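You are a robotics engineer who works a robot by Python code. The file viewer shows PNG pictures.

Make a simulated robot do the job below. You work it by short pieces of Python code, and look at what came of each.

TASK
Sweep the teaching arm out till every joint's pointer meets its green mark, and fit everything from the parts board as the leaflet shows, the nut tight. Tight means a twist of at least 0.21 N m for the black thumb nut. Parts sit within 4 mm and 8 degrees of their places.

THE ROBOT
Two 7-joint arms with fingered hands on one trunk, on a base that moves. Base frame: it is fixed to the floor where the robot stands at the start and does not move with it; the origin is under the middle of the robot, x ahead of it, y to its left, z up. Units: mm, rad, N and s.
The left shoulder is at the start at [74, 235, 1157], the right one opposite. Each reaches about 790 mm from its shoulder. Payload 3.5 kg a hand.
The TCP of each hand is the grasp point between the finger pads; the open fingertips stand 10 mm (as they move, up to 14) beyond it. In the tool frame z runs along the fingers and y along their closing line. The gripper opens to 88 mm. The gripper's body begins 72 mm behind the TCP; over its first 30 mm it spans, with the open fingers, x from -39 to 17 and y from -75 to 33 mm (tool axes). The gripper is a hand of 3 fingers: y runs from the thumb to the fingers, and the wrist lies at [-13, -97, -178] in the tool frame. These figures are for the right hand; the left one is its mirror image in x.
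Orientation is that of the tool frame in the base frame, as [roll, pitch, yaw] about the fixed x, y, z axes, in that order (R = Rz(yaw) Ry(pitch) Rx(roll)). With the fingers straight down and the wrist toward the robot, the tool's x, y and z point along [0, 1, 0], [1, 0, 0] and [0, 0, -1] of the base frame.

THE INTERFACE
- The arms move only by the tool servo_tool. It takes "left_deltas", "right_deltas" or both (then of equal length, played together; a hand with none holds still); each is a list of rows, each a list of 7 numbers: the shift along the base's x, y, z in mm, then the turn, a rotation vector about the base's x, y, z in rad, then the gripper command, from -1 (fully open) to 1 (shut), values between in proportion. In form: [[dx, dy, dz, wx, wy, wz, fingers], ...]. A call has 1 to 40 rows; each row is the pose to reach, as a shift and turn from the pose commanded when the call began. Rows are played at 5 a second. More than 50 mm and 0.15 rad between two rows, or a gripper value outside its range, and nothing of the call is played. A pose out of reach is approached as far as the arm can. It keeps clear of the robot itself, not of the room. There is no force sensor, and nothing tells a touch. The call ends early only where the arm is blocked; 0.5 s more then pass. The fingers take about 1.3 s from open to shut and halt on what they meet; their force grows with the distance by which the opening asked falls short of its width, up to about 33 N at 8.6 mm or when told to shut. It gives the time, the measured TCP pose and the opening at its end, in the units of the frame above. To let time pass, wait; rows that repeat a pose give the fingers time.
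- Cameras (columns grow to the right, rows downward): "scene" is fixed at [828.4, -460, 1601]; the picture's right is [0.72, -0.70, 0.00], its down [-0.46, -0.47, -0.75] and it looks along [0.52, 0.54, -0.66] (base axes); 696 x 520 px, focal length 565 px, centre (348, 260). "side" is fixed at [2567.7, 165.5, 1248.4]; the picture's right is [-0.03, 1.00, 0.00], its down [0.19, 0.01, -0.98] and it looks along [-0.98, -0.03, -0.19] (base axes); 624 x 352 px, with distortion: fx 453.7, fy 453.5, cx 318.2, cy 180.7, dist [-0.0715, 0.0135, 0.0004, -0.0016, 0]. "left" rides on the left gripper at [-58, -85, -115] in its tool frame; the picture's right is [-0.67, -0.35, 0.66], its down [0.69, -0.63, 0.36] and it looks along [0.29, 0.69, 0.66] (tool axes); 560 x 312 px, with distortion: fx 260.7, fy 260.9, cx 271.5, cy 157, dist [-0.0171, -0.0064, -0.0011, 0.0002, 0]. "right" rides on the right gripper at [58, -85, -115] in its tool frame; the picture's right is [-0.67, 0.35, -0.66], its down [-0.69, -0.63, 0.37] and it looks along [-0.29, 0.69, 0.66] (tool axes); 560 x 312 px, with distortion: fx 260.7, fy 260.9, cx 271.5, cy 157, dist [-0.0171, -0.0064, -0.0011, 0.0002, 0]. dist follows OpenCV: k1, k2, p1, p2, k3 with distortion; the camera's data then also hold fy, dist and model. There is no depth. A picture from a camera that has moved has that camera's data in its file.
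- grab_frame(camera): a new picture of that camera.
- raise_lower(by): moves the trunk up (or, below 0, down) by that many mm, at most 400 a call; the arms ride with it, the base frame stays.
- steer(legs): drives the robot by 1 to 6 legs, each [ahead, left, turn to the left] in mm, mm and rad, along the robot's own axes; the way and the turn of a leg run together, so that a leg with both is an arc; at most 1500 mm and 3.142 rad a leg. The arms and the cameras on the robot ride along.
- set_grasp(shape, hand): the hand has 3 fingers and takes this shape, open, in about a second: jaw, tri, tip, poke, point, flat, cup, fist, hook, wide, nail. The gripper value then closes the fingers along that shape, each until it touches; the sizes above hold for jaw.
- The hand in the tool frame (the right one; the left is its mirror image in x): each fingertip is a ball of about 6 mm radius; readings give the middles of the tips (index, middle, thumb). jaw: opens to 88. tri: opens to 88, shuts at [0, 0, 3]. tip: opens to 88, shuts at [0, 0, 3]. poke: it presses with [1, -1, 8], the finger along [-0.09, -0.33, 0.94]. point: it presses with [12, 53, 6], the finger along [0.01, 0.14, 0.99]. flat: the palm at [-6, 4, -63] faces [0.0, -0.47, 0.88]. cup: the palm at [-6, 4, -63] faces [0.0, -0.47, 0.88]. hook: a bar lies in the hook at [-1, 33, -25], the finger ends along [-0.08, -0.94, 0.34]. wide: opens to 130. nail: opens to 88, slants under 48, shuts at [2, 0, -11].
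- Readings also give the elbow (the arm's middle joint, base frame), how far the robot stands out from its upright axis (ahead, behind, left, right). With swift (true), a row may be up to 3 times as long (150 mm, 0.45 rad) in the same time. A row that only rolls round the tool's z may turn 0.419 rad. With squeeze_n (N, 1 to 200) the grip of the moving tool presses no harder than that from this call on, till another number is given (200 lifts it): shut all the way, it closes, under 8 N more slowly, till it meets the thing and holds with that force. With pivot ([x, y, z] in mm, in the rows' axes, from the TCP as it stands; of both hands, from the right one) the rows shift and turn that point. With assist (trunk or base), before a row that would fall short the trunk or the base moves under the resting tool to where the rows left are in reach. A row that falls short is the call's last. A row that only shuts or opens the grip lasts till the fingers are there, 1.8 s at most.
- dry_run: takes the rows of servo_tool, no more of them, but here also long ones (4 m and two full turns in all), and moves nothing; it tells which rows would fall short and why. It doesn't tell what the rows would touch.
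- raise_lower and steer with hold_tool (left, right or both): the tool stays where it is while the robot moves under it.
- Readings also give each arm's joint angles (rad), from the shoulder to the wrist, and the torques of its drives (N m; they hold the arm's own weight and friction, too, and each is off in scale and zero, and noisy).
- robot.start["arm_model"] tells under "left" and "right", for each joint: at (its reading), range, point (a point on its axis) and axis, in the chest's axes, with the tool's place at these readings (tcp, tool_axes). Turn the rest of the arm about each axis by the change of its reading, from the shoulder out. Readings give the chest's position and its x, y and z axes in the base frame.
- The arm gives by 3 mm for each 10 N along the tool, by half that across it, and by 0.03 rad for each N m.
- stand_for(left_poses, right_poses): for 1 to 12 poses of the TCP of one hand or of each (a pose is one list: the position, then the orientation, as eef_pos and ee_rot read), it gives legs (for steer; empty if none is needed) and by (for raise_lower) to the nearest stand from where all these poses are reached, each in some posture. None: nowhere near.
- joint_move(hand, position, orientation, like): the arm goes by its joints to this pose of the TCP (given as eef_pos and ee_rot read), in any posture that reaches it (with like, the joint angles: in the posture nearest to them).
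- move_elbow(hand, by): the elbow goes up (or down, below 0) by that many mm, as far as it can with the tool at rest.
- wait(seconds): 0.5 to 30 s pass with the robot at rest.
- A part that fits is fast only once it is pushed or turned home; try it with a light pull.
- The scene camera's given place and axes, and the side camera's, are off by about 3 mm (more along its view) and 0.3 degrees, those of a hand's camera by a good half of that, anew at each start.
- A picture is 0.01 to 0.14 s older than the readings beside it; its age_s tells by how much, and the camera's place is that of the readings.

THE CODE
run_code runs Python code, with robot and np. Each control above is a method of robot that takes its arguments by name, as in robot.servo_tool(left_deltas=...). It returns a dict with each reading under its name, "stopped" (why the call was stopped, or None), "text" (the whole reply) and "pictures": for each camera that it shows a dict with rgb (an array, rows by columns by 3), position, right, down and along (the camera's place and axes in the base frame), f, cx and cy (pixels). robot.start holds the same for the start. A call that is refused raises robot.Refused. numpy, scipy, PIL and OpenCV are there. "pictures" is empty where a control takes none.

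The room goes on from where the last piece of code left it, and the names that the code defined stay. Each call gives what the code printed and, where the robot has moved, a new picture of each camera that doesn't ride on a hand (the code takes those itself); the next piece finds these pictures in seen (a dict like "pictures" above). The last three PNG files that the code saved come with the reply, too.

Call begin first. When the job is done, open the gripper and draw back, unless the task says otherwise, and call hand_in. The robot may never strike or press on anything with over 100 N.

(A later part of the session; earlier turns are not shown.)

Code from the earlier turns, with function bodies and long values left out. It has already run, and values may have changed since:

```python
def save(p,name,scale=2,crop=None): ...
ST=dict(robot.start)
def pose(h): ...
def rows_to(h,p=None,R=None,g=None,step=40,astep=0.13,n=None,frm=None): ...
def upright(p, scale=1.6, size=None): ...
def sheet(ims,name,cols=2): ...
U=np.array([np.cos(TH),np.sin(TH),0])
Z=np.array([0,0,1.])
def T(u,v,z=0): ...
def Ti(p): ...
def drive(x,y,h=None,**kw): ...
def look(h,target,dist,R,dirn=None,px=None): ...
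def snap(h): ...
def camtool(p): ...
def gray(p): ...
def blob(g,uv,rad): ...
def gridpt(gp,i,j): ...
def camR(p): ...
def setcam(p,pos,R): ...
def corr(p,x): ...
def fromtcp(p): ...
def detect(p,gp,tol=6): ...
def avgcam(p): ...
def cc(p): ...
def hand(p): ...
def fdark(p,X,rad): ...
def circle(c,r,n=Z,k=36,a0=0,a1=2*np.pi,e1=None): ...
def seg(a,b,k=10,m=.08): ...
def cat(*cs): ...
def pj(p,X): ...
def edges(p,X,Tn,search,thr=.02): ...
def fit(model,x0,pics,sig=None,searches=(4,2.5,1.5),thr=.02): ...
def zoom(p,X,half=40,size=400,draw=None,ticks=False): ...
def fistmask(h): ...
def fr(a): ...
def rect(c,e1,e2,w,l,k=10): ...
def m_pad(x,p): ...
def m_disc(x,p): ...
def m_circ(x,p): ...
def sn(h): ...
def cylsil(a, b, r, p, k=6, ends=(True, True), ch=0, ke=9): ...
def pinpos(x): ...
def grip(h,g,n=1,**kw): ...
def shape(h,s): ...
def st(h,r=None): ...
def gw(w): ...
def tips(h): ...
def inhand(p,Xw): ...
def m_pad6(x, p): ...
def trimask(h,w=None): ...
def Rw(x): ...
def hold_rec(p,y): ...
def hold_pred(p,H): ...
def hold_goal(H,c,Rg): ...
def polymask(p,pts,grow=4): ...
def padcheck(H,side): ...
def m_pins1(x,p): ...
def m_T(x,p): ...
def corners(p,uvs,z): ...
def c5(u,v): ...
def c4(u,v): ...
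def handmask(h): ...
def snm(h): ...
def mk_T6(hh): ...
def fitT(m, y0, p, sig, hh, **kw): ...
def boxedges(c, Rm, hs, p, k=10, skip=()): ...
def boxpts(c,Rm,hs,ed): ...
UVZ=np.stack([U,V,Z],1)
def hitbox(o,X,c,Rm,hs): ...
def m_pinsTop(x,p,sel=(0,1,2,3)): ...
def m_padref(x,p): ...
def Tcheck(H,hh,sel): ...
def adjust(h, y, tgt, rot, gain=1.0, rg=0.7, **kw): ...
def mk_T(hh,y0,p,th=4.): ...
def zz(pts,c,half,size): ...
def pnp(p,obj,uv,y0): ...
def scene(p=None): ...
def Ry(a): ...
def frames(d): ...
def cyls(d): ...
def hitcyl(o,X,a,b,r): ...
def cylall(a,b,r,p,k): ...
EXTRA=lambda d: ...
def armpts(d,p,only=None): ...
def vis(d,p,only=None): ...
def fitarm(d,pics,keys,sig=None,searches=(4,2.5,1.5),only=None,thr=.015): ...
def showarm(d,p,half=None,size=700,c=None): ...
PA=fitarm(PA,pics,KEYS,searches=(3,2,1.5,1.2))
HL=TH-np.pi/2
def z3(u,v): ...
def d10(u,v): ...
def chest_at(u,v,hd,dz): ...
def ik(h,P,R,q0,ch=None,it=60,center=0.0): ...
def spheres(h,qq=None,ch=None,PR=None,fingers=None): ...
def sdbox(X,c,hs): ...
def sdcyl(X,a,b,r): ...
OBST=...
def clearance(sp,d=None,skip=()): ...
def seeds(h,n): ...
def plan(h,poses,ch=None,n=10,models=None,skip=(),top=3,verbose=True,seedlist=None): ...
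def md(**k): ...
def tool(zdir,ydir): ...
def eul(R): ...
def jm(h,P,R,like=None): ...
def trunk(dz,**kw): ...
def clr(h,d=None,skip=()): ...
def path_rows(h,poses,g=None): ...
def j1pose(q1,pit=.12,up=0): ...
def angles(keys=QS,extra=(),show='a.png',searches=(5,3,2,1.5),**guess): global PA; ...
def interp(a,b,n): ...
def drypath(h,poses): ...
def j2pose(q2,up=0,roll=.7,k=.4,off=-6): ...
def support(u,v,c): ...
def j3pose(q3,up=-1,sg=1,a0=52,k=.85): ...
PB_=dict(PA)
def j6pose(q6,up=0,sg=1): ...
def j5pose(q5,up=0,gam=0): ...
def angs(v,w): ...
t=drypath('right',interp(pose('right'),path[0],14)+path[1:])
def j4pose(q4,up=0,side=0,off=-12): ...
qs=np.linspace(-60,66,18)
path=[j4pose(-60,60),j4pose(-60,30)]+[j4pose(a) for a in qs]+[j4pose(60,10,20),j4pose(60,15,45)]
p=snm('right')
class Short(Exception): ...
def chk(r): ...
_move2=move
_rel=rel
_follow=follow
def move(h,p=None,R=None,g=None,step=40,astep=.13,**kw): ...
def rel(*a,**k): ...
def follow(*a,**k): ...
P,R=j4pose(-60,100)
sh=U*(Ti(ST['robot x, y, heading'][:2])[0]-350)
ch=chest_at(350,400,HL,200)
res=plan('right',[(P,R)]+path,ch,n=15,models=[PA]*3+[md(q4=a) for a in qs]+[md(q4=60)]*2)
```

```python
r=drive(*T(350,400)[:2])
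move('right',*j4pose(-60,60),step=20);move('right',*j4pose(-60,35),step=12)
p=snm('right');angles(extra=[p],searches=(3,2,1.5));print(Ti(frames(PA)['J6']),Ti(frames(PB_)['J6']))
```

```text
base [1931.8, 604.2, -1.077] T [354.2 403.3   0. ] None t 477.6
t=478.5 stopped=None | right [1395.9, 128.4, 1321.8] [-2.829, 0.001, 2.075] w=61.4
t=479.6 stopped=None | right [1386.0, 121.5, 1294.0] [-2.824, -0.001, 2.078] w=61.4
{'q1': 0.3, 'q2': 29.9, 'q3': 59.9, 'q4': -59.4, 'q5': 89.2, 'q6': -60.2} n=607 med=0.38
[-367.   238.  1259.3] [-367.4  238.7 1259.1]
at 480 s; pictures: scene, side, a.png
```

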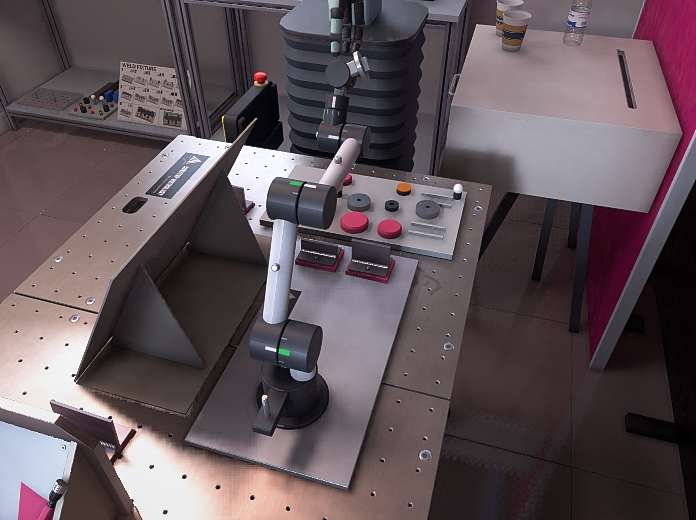

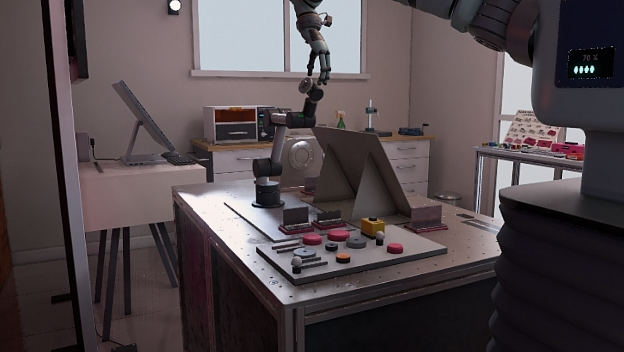

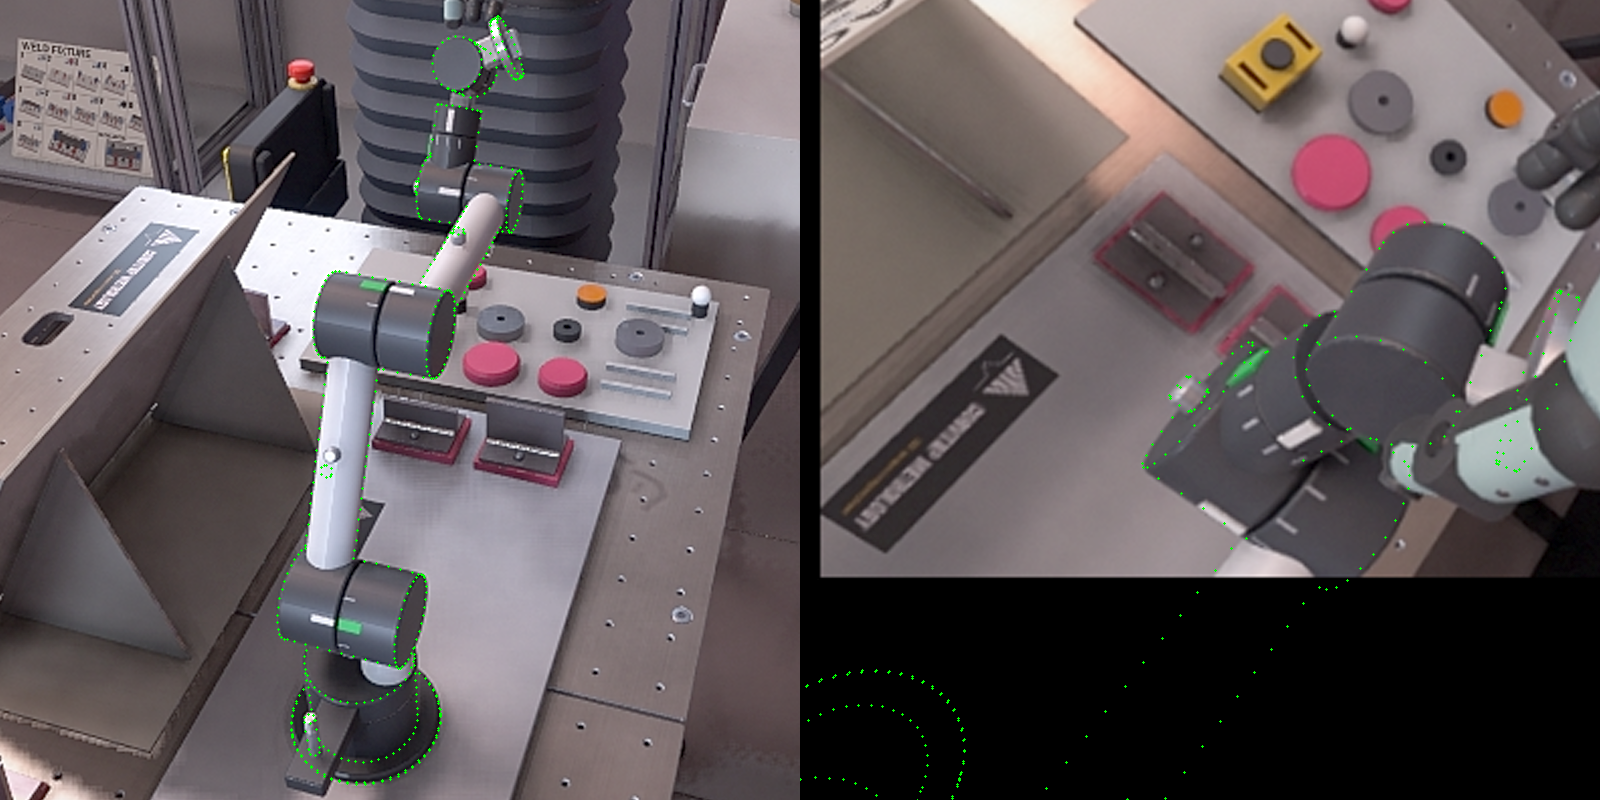

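```python
move('right',*j4pose(-60,0),step=8)
grip('right',1,squeeze_n=28);st('right');print(ST['right_fingertips'],ST['right_joint torques'])
a=-60
for b in(-52,-44,-36):
    follow('right',j4pose,a,b,6);a=b
    p=snm('right');angles(['q2','q3','q4'],extra=[p],q4=b-3,show='a.png' if b==-36 else None)
    print('   J6 in tool',(frames(PA)['J6']-p['P'])@p['R'],ST['right_fingertips'])
    if abs(PA['q3']-60)>3: break
```

```text
t=481.6 stopped=None | right [1375.0, 118.1, 1263.4] [-2.825, -0.004, 2.067] w=61.4
right T [-366.5  240.3 1263.3] rpy [-2.82, -0.002, 2.067] w 32.8 stop None
[[6.9, 25.0, 2.9], [-6.6, 25.7, 3.3], [1.1, -23.6, 2.2]] [7.79, -2.53, -4.97, -1.57, 0.0, -0.14, 0.0]
at -52.0 dev(T) [-0.6  1.4  0.6] rot [0.0, -0.0, -0.0] w 30.4 tq [7.97, -2.55, -4.62, -1.12, 0.12, 0.64, 0.1] None clr (201, 'leaflet', 'knuckle')
{'q1': 0.3, 'q2': 30.2, 'q3': 60.0, 'q4': -55.2, 'q5': 89.2, 'q6': -60.2} n=585 med=0.43
   J6 in tool [-2.3 -2.   4. ] [[8.8, 23.3, 3.1], [-7.6, 23.2, 3.0], [1.6, -25.9, 2.8]]
at -44.0 dev(T) [-0.1  2.   1.4] rot [0.002, 0.002, -0.007] w 30.4 tq [8.43, -1.12, -5.17, -0.52, 0.02, 0.45, 0.09] None clr (192, 'leaflet', 'knuckle')
{'q1': 0.3, 'q2': 30.2, 'q3': 60.2, 'q4': -47.5, 'q5': 89.2, 'q6': -60.2} n=656 med=0.48
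   J6 in tool [-2.  -2.2  3.7] [[8.8, 23.3, 3.1], [-7.6, 23.2, 3.0], [0.5, -25.9, 4.1]]
at -36.0 dev(T) [0.3 1.2 0.6] rot [0.002, 0.003, -0.004] w 30.6 tq [8.97, -0.4, -5.58, 0.27, -0.15, 0.34, 0.05] None clr (184, 'leaflet', 'knuckle')
{'q1': 0.3, 'q2': 30.2, 'q3': 60.3, 'q4': -40.0, 'q5': 89.2, 'q6': -60.2} n=734 med=0.50
   J6 in tool [-2.  -2.7  3.7] [[8.8, 23.3, 3.1], [-7.6, 23.2, 3.0], [0.5, -25.3, 2.5]]
at 488 s; pictures: scene, side, a.png
```

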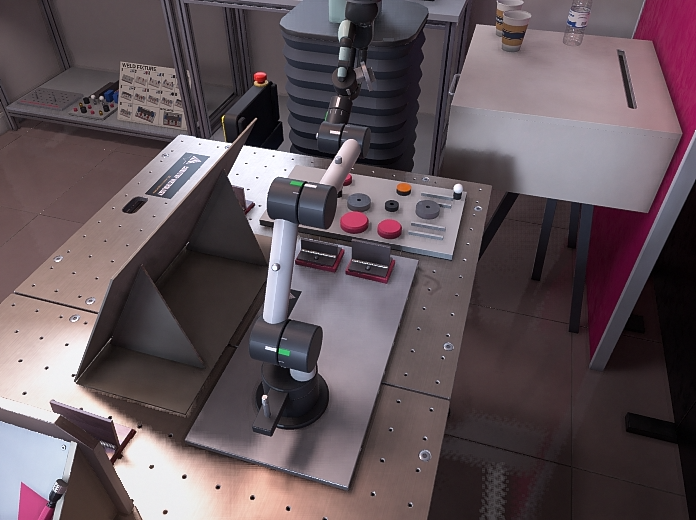

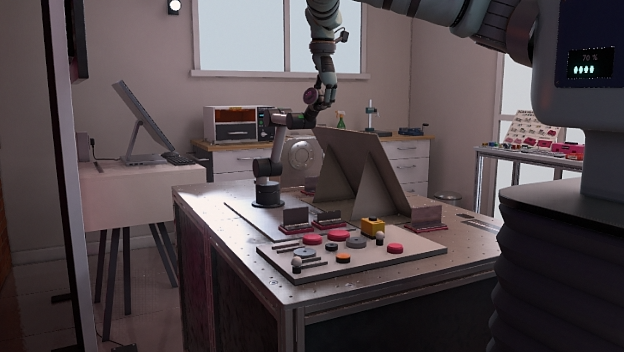

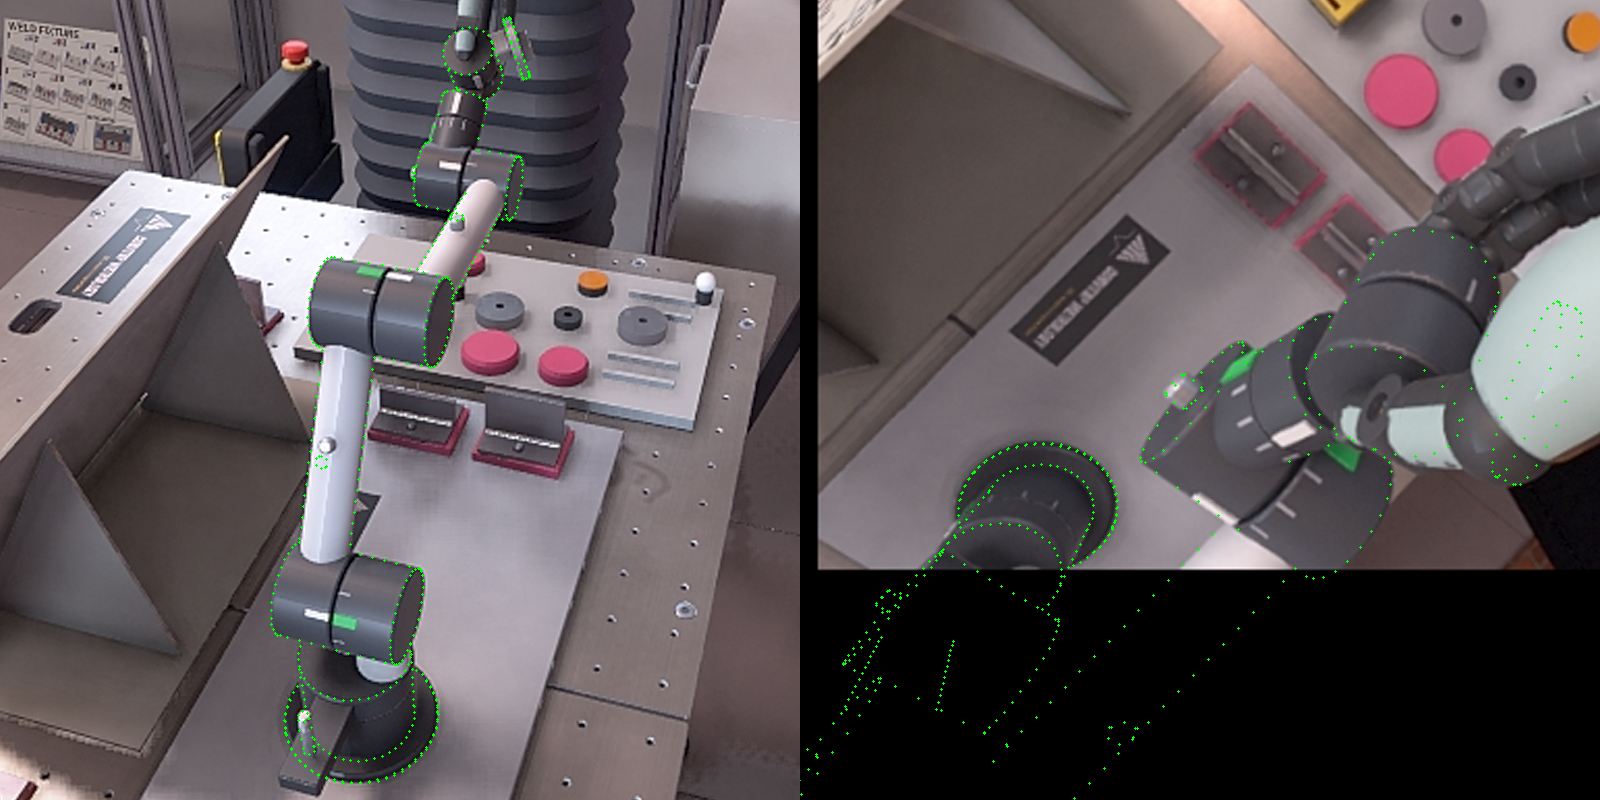

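```python
for b in(-18,0,18,34,48,60):
    follow('right',j4pose,a,b,10);a=b
    p=snm('right');angles(['q2','q3','q4'],extra=[p],q4=b-3.5,show='a.png')
    print('   J6 in tool',(frames(PA)['J6']-p['P'])@p['R'],Ti(ST['right_elbow']))
    if abs(PA['q3']-60)>3 or abs(PA['q4']-b)>8 or clr('right',skip=[c[0] for c in cyls(PA)])[0]<70: break
```

```text
at -18.0 dev(T) [0.6 0.9 0.6] rot [-0.0, 0.0, -0.004] w 30.6 tq [10.07, 2.83, -5.13, 1.23, -0.15, 0.16, -0.06] None clr (167, 'leaflet', 'knuckle')
{'q1': 0.3, 'q2': 30.6, 'q3': 59.6, 'q4': -20.9, 'q5': 89.2, 'q6': -60.2} n=788 med=0.44
   J6 in tool [-1.3 -1.6  3. ] [  25.2   83.  1414.5]
at 0.0 dev(T) [0.9 0.3 0.5] rot [-0.004, 0.0, -0.003] w 30.6 tq [9.76, 4.44, -6.34, 0.58, 0.53, -0.12, -0.04] None clr (154, 'leaflet', 'knuckle')
{'q1': 0.3, 'q2': 30.5, 'q3': 59.9, 'q4': -3.3, 'q5': 89.2, 'q6': -60.2} n=862 med=0.40
   J6 in tool [-1.2 -0.8  2.9] [  77.9   75.5 1327.5]
at 18.0 dev(T) [3.5 0.4 1.2] rot [-0.005, 0.001, -0.0] w 30.6 tq [8.65, 5.34, -5.8, 2.98, 0.38, -0.47, -0.02] None clr (150, 'leaflet', 'knuckle')
{'q1': 0.3, 'q2': 30.6, 'q3': 59.6, 'q4': 15.0, 'q5': 89.2, 'q6': -60.2} n=887 med=0.42
   J6 in tool [-1.8 -0.5  3.3] [ 124.4  110.5 1222. ]
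at 34.0 dev(T) [3.3 0.6 2.4] rot [-0.001, 0.002, -0.0] w 31.0 tq [6.96, 6.92, -5.66, 5.2, 0.31, -0.87, -0.06] None clr (121, 'coupT', 'knuckle')
{'q1': 0.3, 'q2': 30.5, 'q3': 59.8, 'q4': 30.4, 'q5': 89.2, 'q6': -60.2} n=815 med=0.39
   J6 in tool [-1.6 -0.5  2.2] [ 149.9  176.1 1144.4]
at 48.0 dev(T) [3.4 0.5 0.6] rot [-0.003, 0.003, 0.001] w 30.7 tq [6.81, 9.5, -4.51, 6.24, 0.1, -0.81, -0.08] None clr (88, 'coupT', 'knuckle')
{'q1': 0.3, 'q2': 30.7, 'q3': 59.7, 'q4': 45.0, 'q5': 89.2, 'q6': -60.2} n=842 med=0.43
   J6 in tool [-1.5 -0.8  2. ] [ 140.3  243.3 1101.2]
at 60.0 dev(T) [ 3.6  1.2 -2.5] rot [-0.004, 0.002, -0.001] w 30.8 tq [7.76, 12.0, -5.54, 6.95, -0.16, -1.09, -0.12] None clr (63, 'coupT', 'body')
{'q1': 0.3, 'q2': 30.7, 'q3': 59.9, 'q4': 57.4, 'q5': 89.2, 'q6': -60.2} n=854 med=0.49
   J6 in tool [-2.2 -1.1  2.3] [ 108.3  238.  1098.4]
at 503 s; pictures: scene, side, a.png
```

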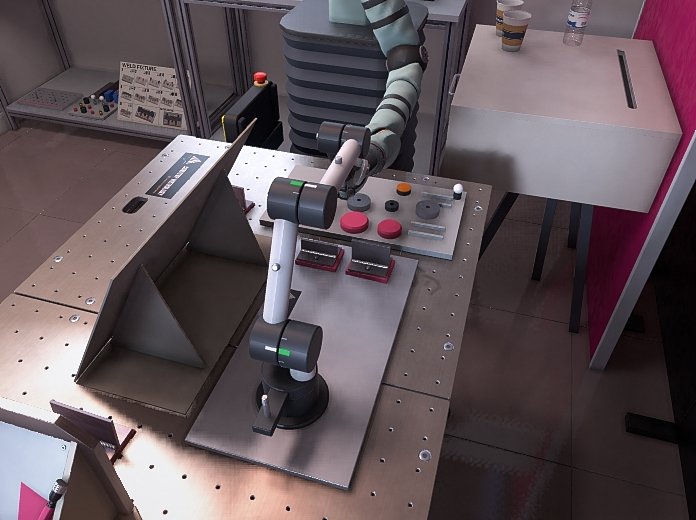

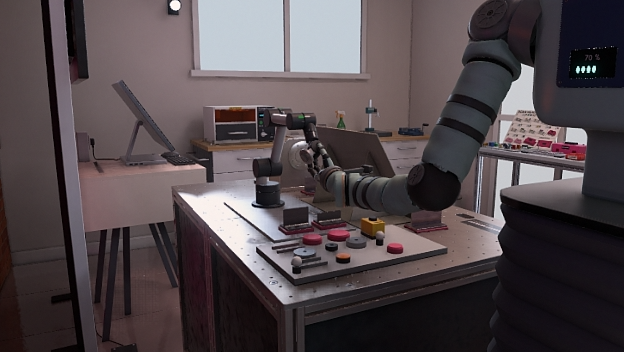

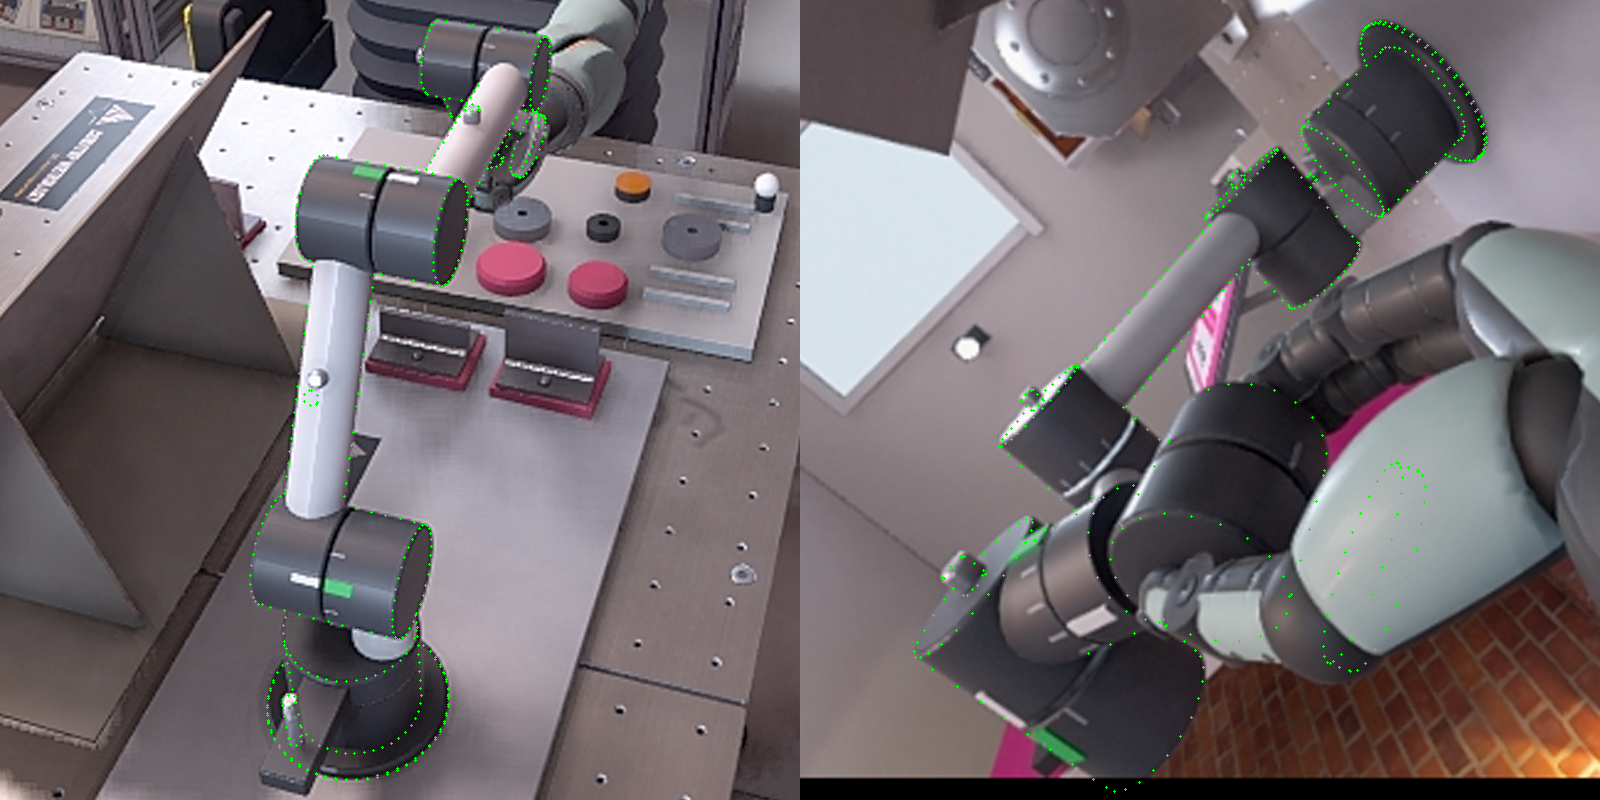

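```python
import inspect
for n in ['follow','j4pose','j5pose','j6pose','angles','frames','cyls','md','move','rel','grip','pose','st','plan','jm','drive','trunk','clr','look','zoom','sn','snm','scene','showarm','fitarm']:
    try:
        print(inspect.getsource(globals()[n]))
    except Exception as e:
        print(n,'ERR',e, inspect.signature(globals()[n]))
print(PA); print(PB_); st()
```

```text
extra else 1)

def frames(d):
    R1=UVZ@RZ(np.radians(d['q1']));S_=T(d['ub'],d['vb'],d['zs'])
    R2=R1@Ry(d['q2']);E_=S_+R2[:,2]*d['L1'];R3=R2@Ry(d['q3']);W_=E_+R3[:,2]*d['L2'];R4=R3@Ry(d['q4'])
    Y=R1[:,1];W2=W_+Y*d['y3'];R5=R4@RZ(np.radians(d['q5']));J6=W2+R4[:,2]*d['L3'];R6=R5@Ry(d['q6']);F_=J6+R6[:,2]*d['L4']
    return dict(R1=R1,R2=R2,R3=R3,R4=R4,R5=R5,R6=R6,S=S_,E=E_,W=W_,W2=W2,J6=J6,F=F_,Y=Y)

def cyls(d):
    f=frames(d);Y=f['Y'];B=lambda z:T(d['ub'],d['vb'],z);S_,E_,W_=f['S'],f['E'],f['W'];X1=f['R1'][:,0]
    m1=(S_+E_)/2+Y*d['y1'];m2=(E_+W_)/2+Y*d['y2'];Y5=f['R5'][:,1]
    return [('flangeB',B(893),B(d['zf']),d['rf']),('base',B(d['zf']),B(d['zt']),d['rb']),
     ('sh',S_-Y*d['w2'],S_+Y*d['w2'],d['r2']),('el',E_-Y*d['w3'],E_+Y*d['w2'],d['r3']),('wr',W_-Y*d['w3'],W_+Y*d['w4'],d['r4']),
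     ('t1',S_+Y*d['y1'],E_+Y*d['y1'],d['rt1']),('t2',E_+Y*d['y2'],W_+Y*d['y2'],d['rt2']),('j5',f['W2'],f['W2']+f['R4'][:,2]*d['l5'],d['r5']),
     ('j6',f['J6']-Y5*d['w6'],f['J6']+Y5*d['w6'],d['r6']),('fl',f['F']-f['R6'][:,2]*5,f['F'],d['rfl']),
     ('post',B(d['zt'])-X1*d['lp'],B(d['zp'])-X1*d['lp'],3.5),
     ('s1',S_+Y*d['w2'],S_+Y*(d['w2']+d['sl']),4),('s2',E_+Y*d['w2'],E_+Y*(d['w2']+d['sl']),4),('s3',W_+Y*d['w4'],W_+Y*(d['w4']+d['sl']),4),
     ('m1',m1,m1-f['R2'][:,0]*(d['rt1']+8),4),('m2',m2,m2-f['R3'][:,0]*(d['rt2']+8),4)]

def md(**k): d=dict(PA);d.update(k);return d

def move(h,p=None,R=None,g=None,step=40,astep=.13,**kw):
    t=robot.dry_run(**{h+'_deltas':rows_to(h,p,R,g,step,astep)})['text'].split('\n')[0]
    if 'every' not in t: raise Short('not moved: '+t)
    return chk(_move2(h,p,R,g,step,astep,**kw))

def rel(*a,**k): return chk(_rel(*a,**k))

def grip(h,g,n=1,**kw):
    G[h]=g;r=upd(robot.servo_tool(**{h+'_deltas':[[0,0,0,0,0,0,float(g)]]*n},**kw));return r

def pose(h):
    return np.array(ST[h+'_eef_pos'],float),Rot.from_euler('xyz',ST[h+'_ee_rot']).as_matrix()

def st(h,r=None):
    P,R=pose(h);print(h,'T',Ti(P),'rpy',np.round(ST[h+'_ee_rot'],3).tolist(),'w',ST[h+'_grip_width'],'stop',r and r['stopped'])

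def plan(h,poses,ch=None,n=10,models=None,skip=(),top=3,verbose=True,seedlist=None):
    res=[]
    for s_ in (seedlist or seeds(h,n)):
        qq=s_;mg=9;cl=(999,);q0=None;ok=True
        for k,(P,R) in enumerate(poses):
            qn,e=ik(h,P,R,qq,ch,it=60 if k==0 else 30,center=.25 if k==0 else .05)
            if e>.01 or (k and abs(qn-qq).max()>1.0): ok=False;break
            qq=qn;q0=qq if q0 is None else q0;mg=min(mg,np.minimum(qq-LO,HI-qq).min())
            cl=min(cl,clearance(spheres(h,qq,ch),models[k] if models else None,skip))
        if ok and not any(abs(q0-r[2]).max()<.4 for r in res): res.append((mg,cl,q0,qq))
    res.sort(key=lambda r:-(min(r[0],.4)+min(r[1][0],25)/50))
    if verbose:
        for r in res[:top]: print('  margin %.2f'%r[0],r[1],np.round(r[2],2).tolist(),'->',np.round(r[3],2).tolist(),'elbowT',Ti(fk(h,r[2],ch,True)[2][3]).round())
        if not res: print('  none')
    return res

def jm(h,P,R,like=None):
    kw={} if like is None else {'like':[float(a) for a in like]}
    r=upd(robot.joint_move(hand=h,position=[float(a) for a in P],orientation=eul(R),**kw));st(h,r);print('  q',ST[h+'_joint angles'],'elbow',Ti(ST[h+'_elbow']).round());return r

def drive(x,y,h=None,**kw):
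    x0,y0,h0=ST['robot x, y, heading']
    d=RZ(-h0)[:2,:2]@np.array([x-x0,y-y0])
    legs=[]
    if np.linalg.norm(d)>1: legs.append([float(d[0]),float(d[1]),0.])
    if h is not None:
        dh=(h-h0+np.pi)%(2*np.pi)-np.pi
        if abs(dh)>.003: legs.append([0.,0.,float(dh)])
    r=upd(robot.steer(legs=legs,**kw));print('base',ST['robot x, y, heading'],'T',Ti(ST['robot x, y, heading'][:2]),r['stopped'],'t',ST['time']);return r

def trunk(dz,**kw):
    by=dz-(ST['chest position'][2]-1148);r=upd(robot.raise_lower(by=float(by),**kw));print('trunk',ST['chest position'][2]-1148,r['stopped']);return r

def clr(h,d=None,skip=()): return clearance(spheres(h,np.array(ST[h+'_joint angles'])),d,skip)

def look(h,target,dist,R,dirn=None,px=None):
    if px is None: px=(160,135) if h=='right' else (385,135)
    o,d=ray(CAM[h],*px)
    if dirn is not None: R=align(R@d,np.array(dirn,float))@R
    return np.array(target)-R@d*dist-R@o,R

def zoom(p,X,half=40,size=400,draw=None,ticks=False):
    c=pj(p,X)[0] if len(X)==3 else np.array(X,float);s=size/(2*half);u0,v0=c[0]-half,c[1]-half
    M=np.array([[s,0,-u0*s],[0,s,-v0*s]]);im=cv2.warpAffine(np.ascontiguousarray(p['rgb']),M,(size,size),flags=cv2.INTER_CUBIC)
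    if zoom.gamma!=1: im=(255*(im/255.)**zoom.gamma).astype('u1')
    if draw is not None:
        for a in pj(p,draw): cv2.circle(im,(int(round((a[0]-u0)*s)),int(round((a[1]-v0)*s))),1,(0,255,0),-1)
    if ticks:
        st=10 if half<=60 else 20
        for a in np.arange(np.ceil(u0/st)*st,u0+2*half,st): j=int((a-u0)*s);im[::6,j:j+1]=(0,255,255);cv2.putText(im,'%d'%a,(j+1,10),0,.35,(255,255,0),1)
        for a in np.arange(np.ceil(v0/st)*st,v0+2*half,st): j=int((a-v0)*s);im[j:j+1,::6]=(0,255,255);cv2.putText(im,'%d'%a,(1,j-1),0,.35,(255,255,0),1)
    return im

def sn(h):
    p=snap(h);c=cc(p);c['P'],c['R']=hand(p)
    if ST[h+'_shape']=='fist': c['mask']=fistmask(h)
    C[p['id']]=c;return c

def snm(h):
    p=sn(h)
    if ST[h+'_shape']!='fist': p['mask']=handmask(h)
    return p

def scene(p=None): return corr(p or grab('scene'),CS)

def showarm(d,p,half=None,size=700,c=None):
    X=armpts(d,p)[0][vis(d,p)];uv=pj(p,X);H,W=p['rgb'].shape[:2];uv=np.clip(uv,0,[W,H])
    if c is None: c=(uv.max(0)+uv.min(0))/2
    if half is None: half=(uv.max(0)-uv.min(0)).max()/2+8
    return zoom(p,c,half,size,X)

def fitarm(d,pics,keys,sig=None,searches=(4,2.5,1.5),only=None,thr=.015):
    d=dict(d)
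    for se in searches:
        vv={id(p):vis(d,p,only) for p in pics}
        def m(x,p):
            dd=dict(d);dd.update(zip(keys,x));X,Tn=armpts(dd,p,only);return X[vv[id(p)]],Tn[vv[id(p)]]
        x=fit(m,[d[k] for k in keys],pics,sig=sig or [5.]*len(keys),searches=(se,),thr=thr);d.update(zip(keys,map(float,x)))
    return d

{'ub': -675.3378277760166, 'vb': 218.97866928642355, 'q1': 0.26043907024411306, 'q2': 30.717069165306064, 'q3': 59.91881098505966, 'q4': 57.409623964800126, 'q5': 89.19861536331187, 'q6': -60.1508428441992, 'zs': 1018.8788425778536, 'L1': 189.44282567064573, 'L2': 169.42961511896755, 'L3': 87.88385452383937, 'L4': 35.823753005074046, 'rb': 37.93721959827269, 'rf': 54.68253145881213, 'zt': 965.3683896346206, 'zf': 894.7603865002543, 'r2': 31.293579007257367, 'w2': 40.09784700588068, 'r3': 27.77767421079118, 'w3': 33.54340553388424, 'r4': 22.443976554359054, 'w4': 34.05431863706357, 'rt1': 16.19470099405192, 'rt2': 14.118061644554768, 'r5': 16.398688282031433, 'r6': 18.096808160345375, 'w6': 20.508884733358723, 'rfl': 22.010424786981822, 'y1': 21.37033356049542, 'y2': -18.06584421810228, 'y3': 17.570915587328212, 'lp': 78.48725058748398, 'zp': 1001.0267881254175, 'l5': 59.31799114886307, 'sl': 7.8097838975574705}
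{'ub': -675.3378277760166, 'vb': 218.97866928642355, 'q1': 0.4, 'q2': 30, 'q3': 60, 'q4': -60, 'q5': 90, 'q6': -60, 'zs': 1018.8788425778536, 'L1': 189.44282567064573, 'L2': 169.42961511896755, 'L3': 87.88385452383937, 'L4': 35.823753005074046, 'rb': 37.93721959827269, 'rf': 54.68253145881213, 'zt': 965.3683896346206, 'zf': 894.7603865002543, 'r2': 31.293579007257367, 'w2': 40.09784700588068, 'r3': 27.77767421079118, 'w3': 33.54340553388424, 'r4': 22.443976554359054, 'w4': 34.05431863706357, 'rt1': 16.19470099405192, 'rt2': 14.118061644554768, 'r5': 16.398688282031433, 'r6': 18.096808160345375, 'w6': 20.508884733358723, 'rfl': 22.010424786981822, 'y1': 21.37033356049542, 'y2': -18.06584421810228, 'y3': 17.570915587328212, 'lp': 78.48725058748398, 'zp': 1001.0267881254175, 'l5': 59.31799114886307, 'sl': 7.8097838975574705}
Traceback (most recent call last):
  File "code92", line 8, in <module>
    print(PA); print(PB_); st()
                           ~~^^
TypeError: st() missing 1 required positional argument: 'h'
at 503 s; pictures: none, as the robot has not moved
```

```python
st('right');st('left')
```

```text
right T [-361.7  239.9 1102.1] rpy [-0.731, 0.004, 2.072] w 30.8 stop None
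left T [ 587.8  -14.5 1460. ] rpy [-3.137, 0.001, 0.499] w 0.0 stop None
at 503 s; pictures: none, as the robot has not moved
```

```python
follow('right',j4pose,60,63,3)
angles(q4=60)
```

```text
at 63.0 dev(T) [ 2.3  0.8 -1. ] rot [-0.005, 0.003, 0.001] w 30.5 tq [6.53, 11.38, -5.5, 7.18, -0.16, -0.65, -0.03] None clr (56, 'coupT', 'body')
{'q1': 0.3, 'q2': 31.0, 'q3': 59.3, 'q4': 61.0, 'q5': 88.4, 'q6': -58.0} n=467 med=0.31
at 504 s; pictures: scene, side, a.png
```

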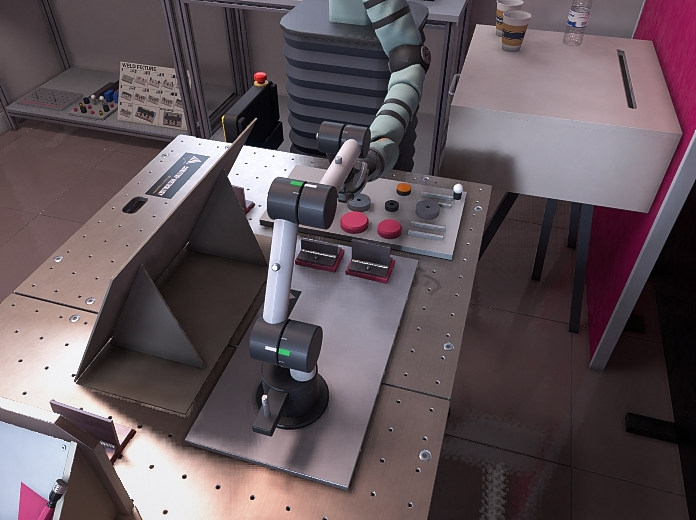

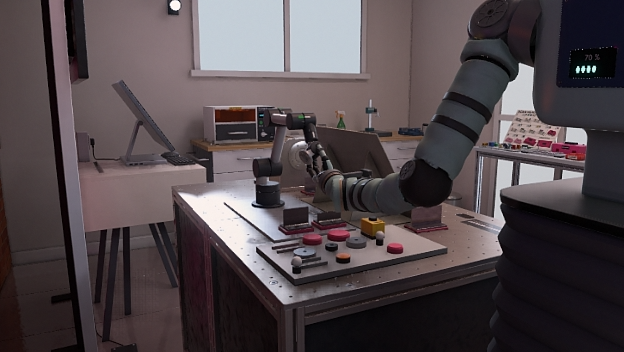

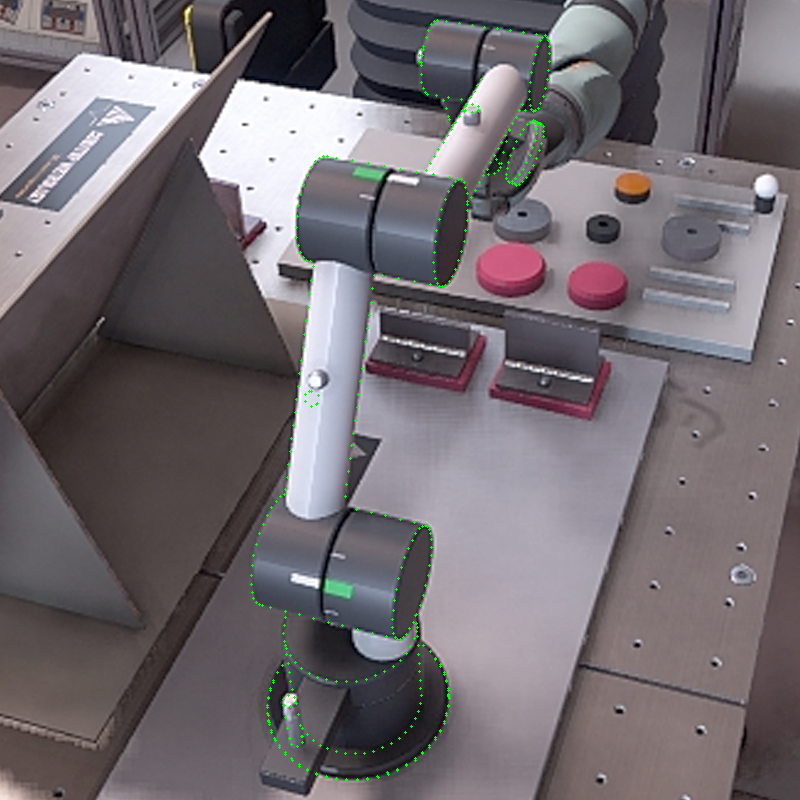

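```python
follow('right',j4pose,63,61.5,2)
grip('right',gw(62),2)
for a_ in [(61.5,10,20),(61.5,15,45)]:
    P,R=j4pose(*a_);move('right',P,R,step=10)
    print(clr('right',md(q4=60)))
p=snm('right');save(p['rgb'],'b.png') if False else None
angles(q4=60,extra=[p])
```

```text
at 61.5 dev(T) [ 0.7  0.8 -1.8] rot [-0.004, 0.005, -0.001] w 31.0 tq [7.31, 11.06, -5.49, 7.78, 0.01, -1.25, -0.11] None clr (57, 'coupT', 'body')
t=507.6 stopped=None | right [1371.4, 138.0, 1094.8] [-0.705, 0.003, 2.074] w=62.1
(29, 'j6', 'knuckle')
t=508.6 stopped=None | right [1361.7, 160.2, 1093.1] [-0.705, 0.004, 2.074] w=62.1
(43, 'j6', 'knuckle')
{'q1': 0.2, 'q2': 30.4, 'q3': 59.9, 'q4': 60.3, 'q5': 91.8, 'q6': -62.0} n=828 med=0.39
at 509 s; pictures: scene, side, a.png
```

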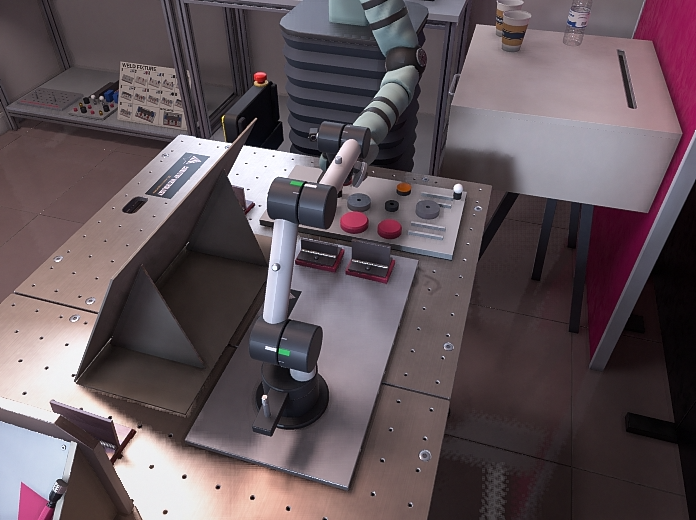

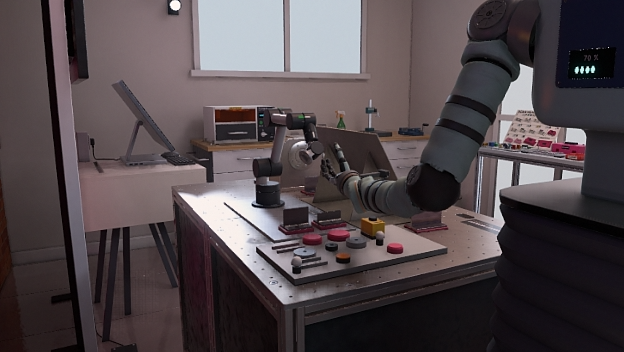

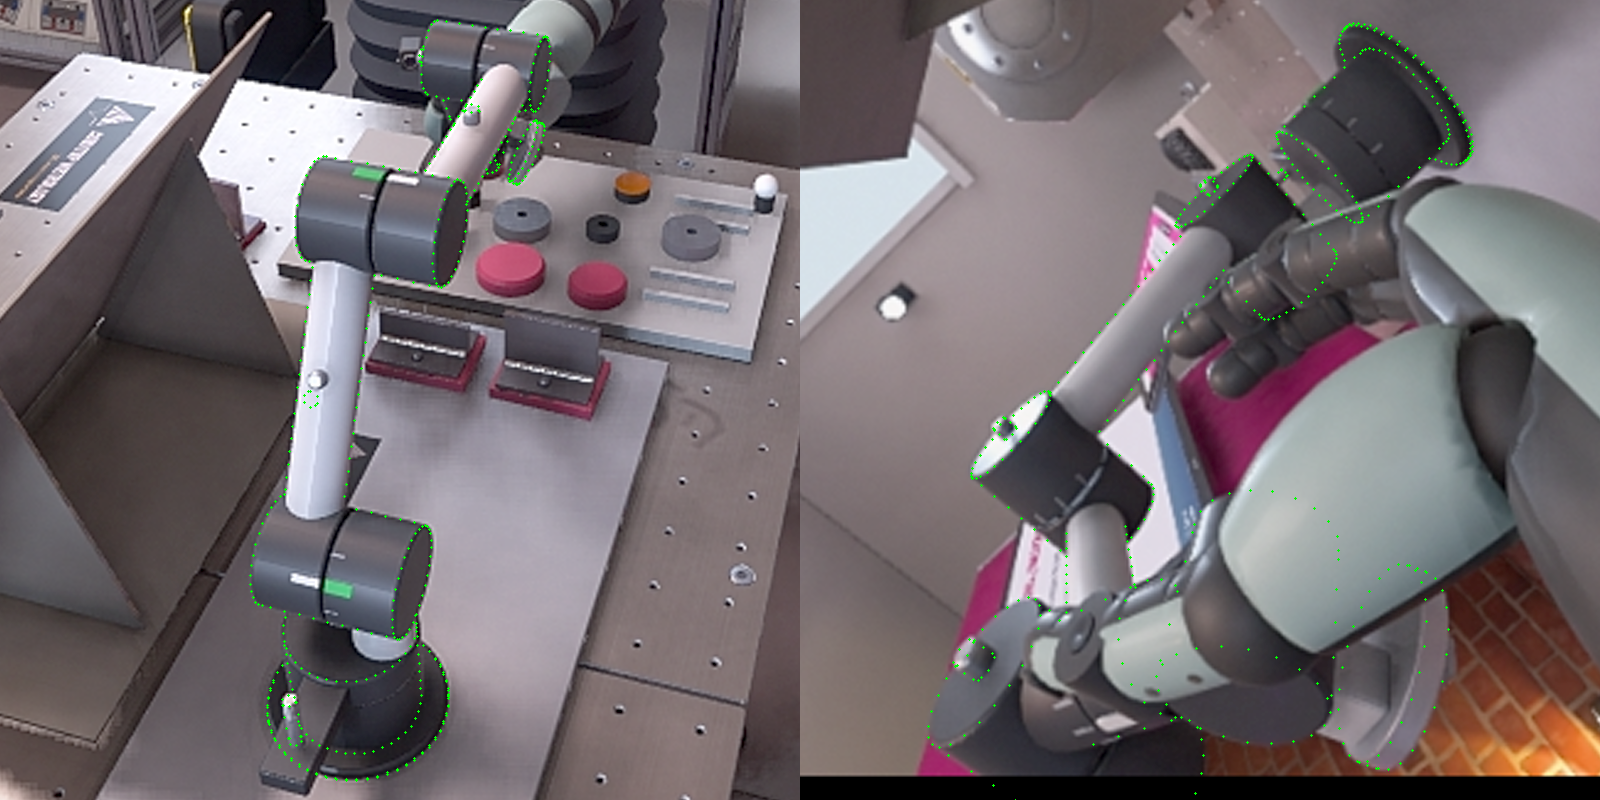

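```python
P,R=pose('right');print(Ti(P),(R.T@UVZ).round(2),ST['right_joint angles'])
f=frames({**PB_,'q4':60})
print({k:Ti(f[k]).round(1) for k in ['W','W2','J6','F']})
print(np.round(f['R5'].T@UVZ,2),np.round(f['R6'].T@UVZ,2))
for q in (-60,-15,30):
    P6,R6=j6pose(q,0);print(q,Ti(P6).round(1),np.round(R6.T@UVZ,2).tolist())
for q in (90,45,0):
    P6,R6=j5pose(q,0);print(q,Ti(P6).round(1),np.round(R6.T@UVZ,2).tolist())
print(OBST)
```

```text
[-358.4  283.8 1093.1] [[-0.   1.  -0. ]
 [-0.8 -0.  -0.7]
 [-0.7 -0.   0.8]] [0.539, -0.031, 1.958, 1.569, 2.351, -0.501, 0.569]
{'W': array([-411.2,  220.8, 1182.9]), 'W2': array([-411.3,  238.4, 1182.9]), 'J6': array([-367.4,  238.7, 1106.8]), 'F': array([-358.2,  207.7, 1091.3])}
[[-0.   1.  -0. ]
 [ 0.9  0.   0.5]
 [ 0.5  0.  -0.9]] [[ 0.4  0.5 -0.8]
 [ 0.9  0.   0.5]
 [ 0.3 -0.9 -0.4]]
-60 [-355.3  238.8 1113.8] [[-0.31, 0.79, 0.53], [0.39, 0.62, -0.68], [-0.87, -0.01, -0.5]]
-15 [-355.3  238.8 1113.8] [[-0.5, 0.12, 0.86], [0.05, 0.99, -0.11], [-0.87, -0.01, -0.5]]
30 [-355.3  238.8 1113.8] [[-0.39, -0.62, 0.68], [-0.31, 0.79, 0.53], [-0.87, -0.01, -0.5]]
90 [-367.4  235.7 1106.8] [[0.5, 0.0, -0.87], [-0.87, -0.01, -0.5], [-0.01, 1.0, -0.0]]
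45 [-365.5  236.6 1107.9] [[0.5, 0.0, -0.87], [-0.61, -0.71, -0.35], [-0.62, 0.7, -0.35]]
0 [-364.8  238.7 1108.3] [[0.5, 0.0, -0.87], [0.01, -1.0, -0.0], [-0.87, -0.01, -0.5]]
{'table': ((-600, 400, 440), (602, 402, 440)), 'ped': ((-995, 455, 985), (107, 103, 107)), 'deco1': ((-817, 490, 920), (30, 45, 46)), 'deco2': ((-265, 535, 920), (35, 45, 46)), 'board': ((-175, 248, 887), (108, 198, 9)), 'gus1': ((-650, 440, 930), (4, 100, 50)), 'gus2': ((-430, 440, 930), (4, 100, 50)), 'gus1b': ((-650, 445, 1030), (4, 52, 60)), 'gus2b': ((-430, 445, 1030), (4, 52, 60)), 'coupT': ((-367, 183.5, 920), (29, 40, 37)), 'coupS': ((-367, 283.5, 910), (29, 40, 25)), 'plate': ((-548, 222, 886), (237, 121, 7))}
at 509 s; pictures: none, as the robot has not moved
```

```python
skipw=['j6','fl','j5']
ps=[j6pose(-60,60),j6pose(-60,0)]+[j6pose(q,0) for q in np.arange(-45,36,15)]+[j6pose(35,60)]
ms=[{**PB_,'q4':60}]*len(ps)
for u_,dz in [(354,200),(400,200),(430,200),(430,100)]:
    print(u_,dz);plan('right',ps,chest_at(u_,403,HL,dz),models=ms,skip=skipw,seedlist=[np.array(ST['right_joint angles'])]+list(seeds('right',8)))
```

```text
354 200
  margin 0.38 (49, 'wr', 'knuckle') [0.68, 0.25, 1.35, 2.08, 1.29, 2.3, -1.54] -> [0.02, 0.09, 0.83, 2.13, 1.44, 1.62, -1.93] elbowT [  34.  179. 1104.]
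  margin 0.21 (49, 'wr', 'knuckle') [1.37, 0.29, 1.89, 2.08, -1.0, -1.3, 2.52] -> [0.61, -0.19, 1.46, 2.15, -1.21, -0.82, 1.71] elbowT [  75.   50. 1257.]
  margin 0.05 (49, 'wr', 'knuckle') [0.05, 2.34, -0.9, 2.06, 1.83, -1.09, -1.44] -> [0.4, 1.87, -1.24, 2.15, 1.93, -2.81, -1.51] elbowT [-119.  313. 1533.]
400 200
  margin 0.52 (49, 'wr', 'knuckle') [0.6, 0.39, 1.33, 1.9, 1.38, 2.33, -1.48] -> [0.02, 0.23, 0.87, 1.99, 1.54, 1.61, -1.89] elbowT [  37.  199. 1109.]
  margin 0.32 (49, 'wr', 'knuckle') [0.22, 2.25, -1.06, 1.89, 1.84, -1.14, -1.58] -> [0.21, 1.9, -1.08, 2.0, 1.59, -2.44, -1.9] elbowT [ -91.  331. 1512.]
  margin 0.16 (49, 'wr', 'knuckle') [0.45, 0.44, 1.22, 1.9, 0.3, -2.58, -2.58] -> [-0.46, 0.95, 0.35, 1.97, 0.69, -2.7, -2.77] elbowT [  17.  241. 1099.]
430 200
  margin 0.52 (49, 'wr', 'knuckle') [0.55, 0.48, 1.31, 1.78, 1.46, 2.34, -1.41] -> [0.0, 0.32, 0.88, 1.89, 1.6, 1.61, -1.85] elbowT [  39.  217. 1115.]
  margin 0.40 (49, 'wr', 'knuckle') [-0.76, 1.36, 0.69, 1.72, 1.7, -2.13, -1.49] -> [-0.52, 1.84, -0.3, 1.86, 1.46, -2.34, -2.08] elbowT [-102.  442. 1337.]
  margin 0.39 (49, 'wr', 'knuckle') [1.68, 0.7, 2.16, 1.77, 1.21, 0.75, -1.1] -> [1.18, 0.21, 2.11, 1.9, 1.32, 0.02, -1.63] elbowT [  67.   58. 1377.]
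430 100
  margin 0.46 (49, 'wr', 'knuckle') [0.84, 0.64, 1.34, 1.79, 1.17, 2.34, -1.7] -> [0.21, 0.38, 1.05, 2.05, 1.66, 1.58, -2.24] elbowT [  18.  149. 1088.]
  margin 0.21 (49, 'wr', 'knuckle') [1.75, 2.36, -1.86, 1.79, 1.9, -2.05, -1.6] -> [1.0, 2.18, -1.68, 2.06, 1.41, -2.3, -2.29] elbowT [ -79.  435. 1333.]
  margin 0.20 (49, 'wr', 'knuckle') [0.69, 2.36, -1.26, 1.79, 2.03, -1.46, -1.8] -> [0.46, 2.2, -1.24, 2.06, 1.46, -2.16, -2.27] elbowT [ -47.  383. 1429.]
at 509 s; pictures: none, as the robot has not moved
```

```python
rel('right',(60,0,25),step=20)
drive(*T(520,403)[:2],HL)
rel('right',(0,0,60),step=20)
print(clr('right',md(q4=60)), ST['right_joint angles'])
P6,R6=j6pose(-60,60)
off=U*110
print(Ti(P6+off))
```

```text
right T [-297.9  283.8 1119.1] rpy [-0.709, 0.0, 2.071] w 61.8 stop None
base [2078.7, 677.9, -1.075] T [518.5 398.2   0. ] None t 512.0
right T [-129.2  281.3 1179.3] rpy [-0.71, -0.004, 2.077] w 61.8 stop None
(191, 'table', 'arm') [0.838, -0.157, 2.154, 2.044, 1.66, -0.555, 1.182]
[-193.3  239.1 1143.8]
at 514 s; pictures: scene, side
```

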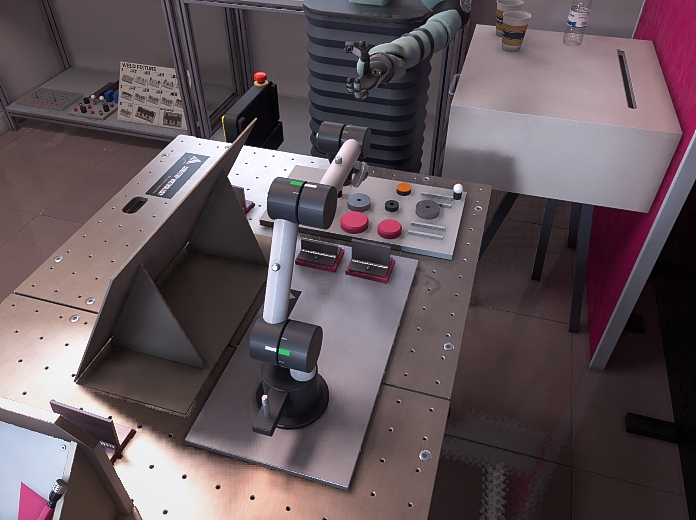

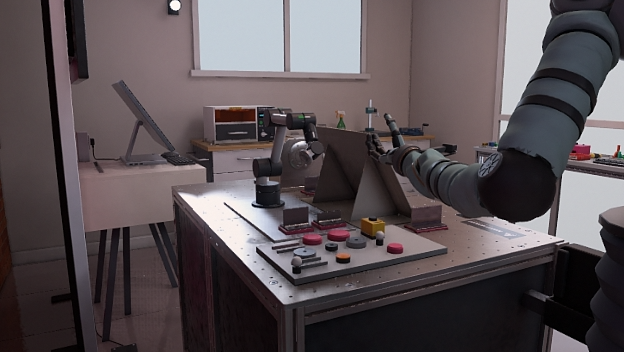

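```python
P6,R6=j6pose(-60,100)
jm('right',P6+U*100+Z*20,R6,like=[0.55,0.48,1.31,1.78,1.46,2.34,-1.41])
shape('right','fist')
drive(*T(420,403)[:2],HL)
f=frames({**PB_,'q4':60})
tgt=(f['W']+f['J6'])/2
P,R=look('right',tgt,190,R6,dirn=-U*.95-Z*.3)
print(Ti(P),np.round(R.T@UVZ,2), clearance(spheres('right',PR=(P,R)),md(q4=60)))
```

```text
right T [-169.1  239.9 1183.2] rpy [-2.207, -0.56, 2.448] w 61.5 stop None
  q [0.976, 0.286, 1.562, 1.902, 1.288, 1.759, -1.34] elbow [ 212.  128. 1216.]
base [1990.1, 637.7, -1.077] T [421.4 405.    0. ] None t 520.0
[-326.8  186.2 1113.1] [[-0.3  0.7  0.6]
 [-0.3  0.5 -0.8]
 [-0.9 -0.4  0.1]] (33, 'fl', 'knuckle')
at 520 s; pictures: scene, side
```

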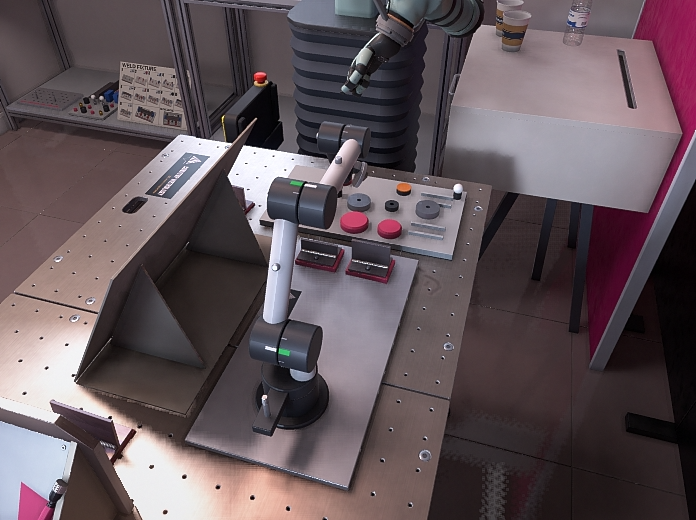

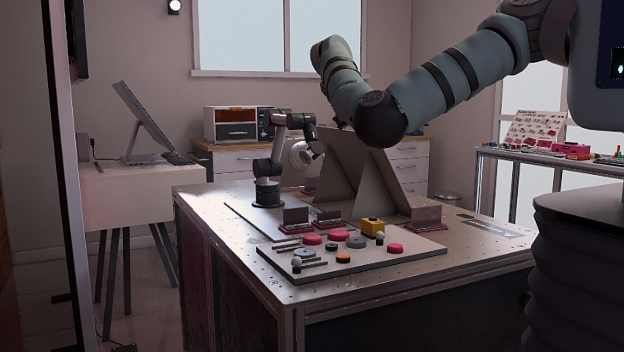

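```python
P,R=look('right',tgt,215,R6,dirn=-U*.95-Z*.3)
print(clearance(spheres('right',PR=(P,R)),md(q4=60)), Ti(P))
move('right',P,R)
pA=snm('right')
angles(q4=60,q5=90,q6=-60,extra=[pA],show=None)
sheet([upright(pA,tgt,scale=4) if False else zoom(pA,tgt,90,900),showarm(PA,pA,half=90,size=900,c=pj(pA,tgt)[0])],'a.png',2)
```

```text
(56, 'fl', 'knuckle') [-303.   186.2 1120.6]
t=522.4 stopped=None | right [1461.5, 103.0, 1124.6] [-1.427, -0.665, 2.396] w=80.4
{'q1': 0.3, 'q2': 30.8, 'q3': 59.5, 'q4': 61.3, 'q5': 87.7, 'q6': -59.5} n=730 med=0.41
at 522 s; pictures: scene, side, a.png
```

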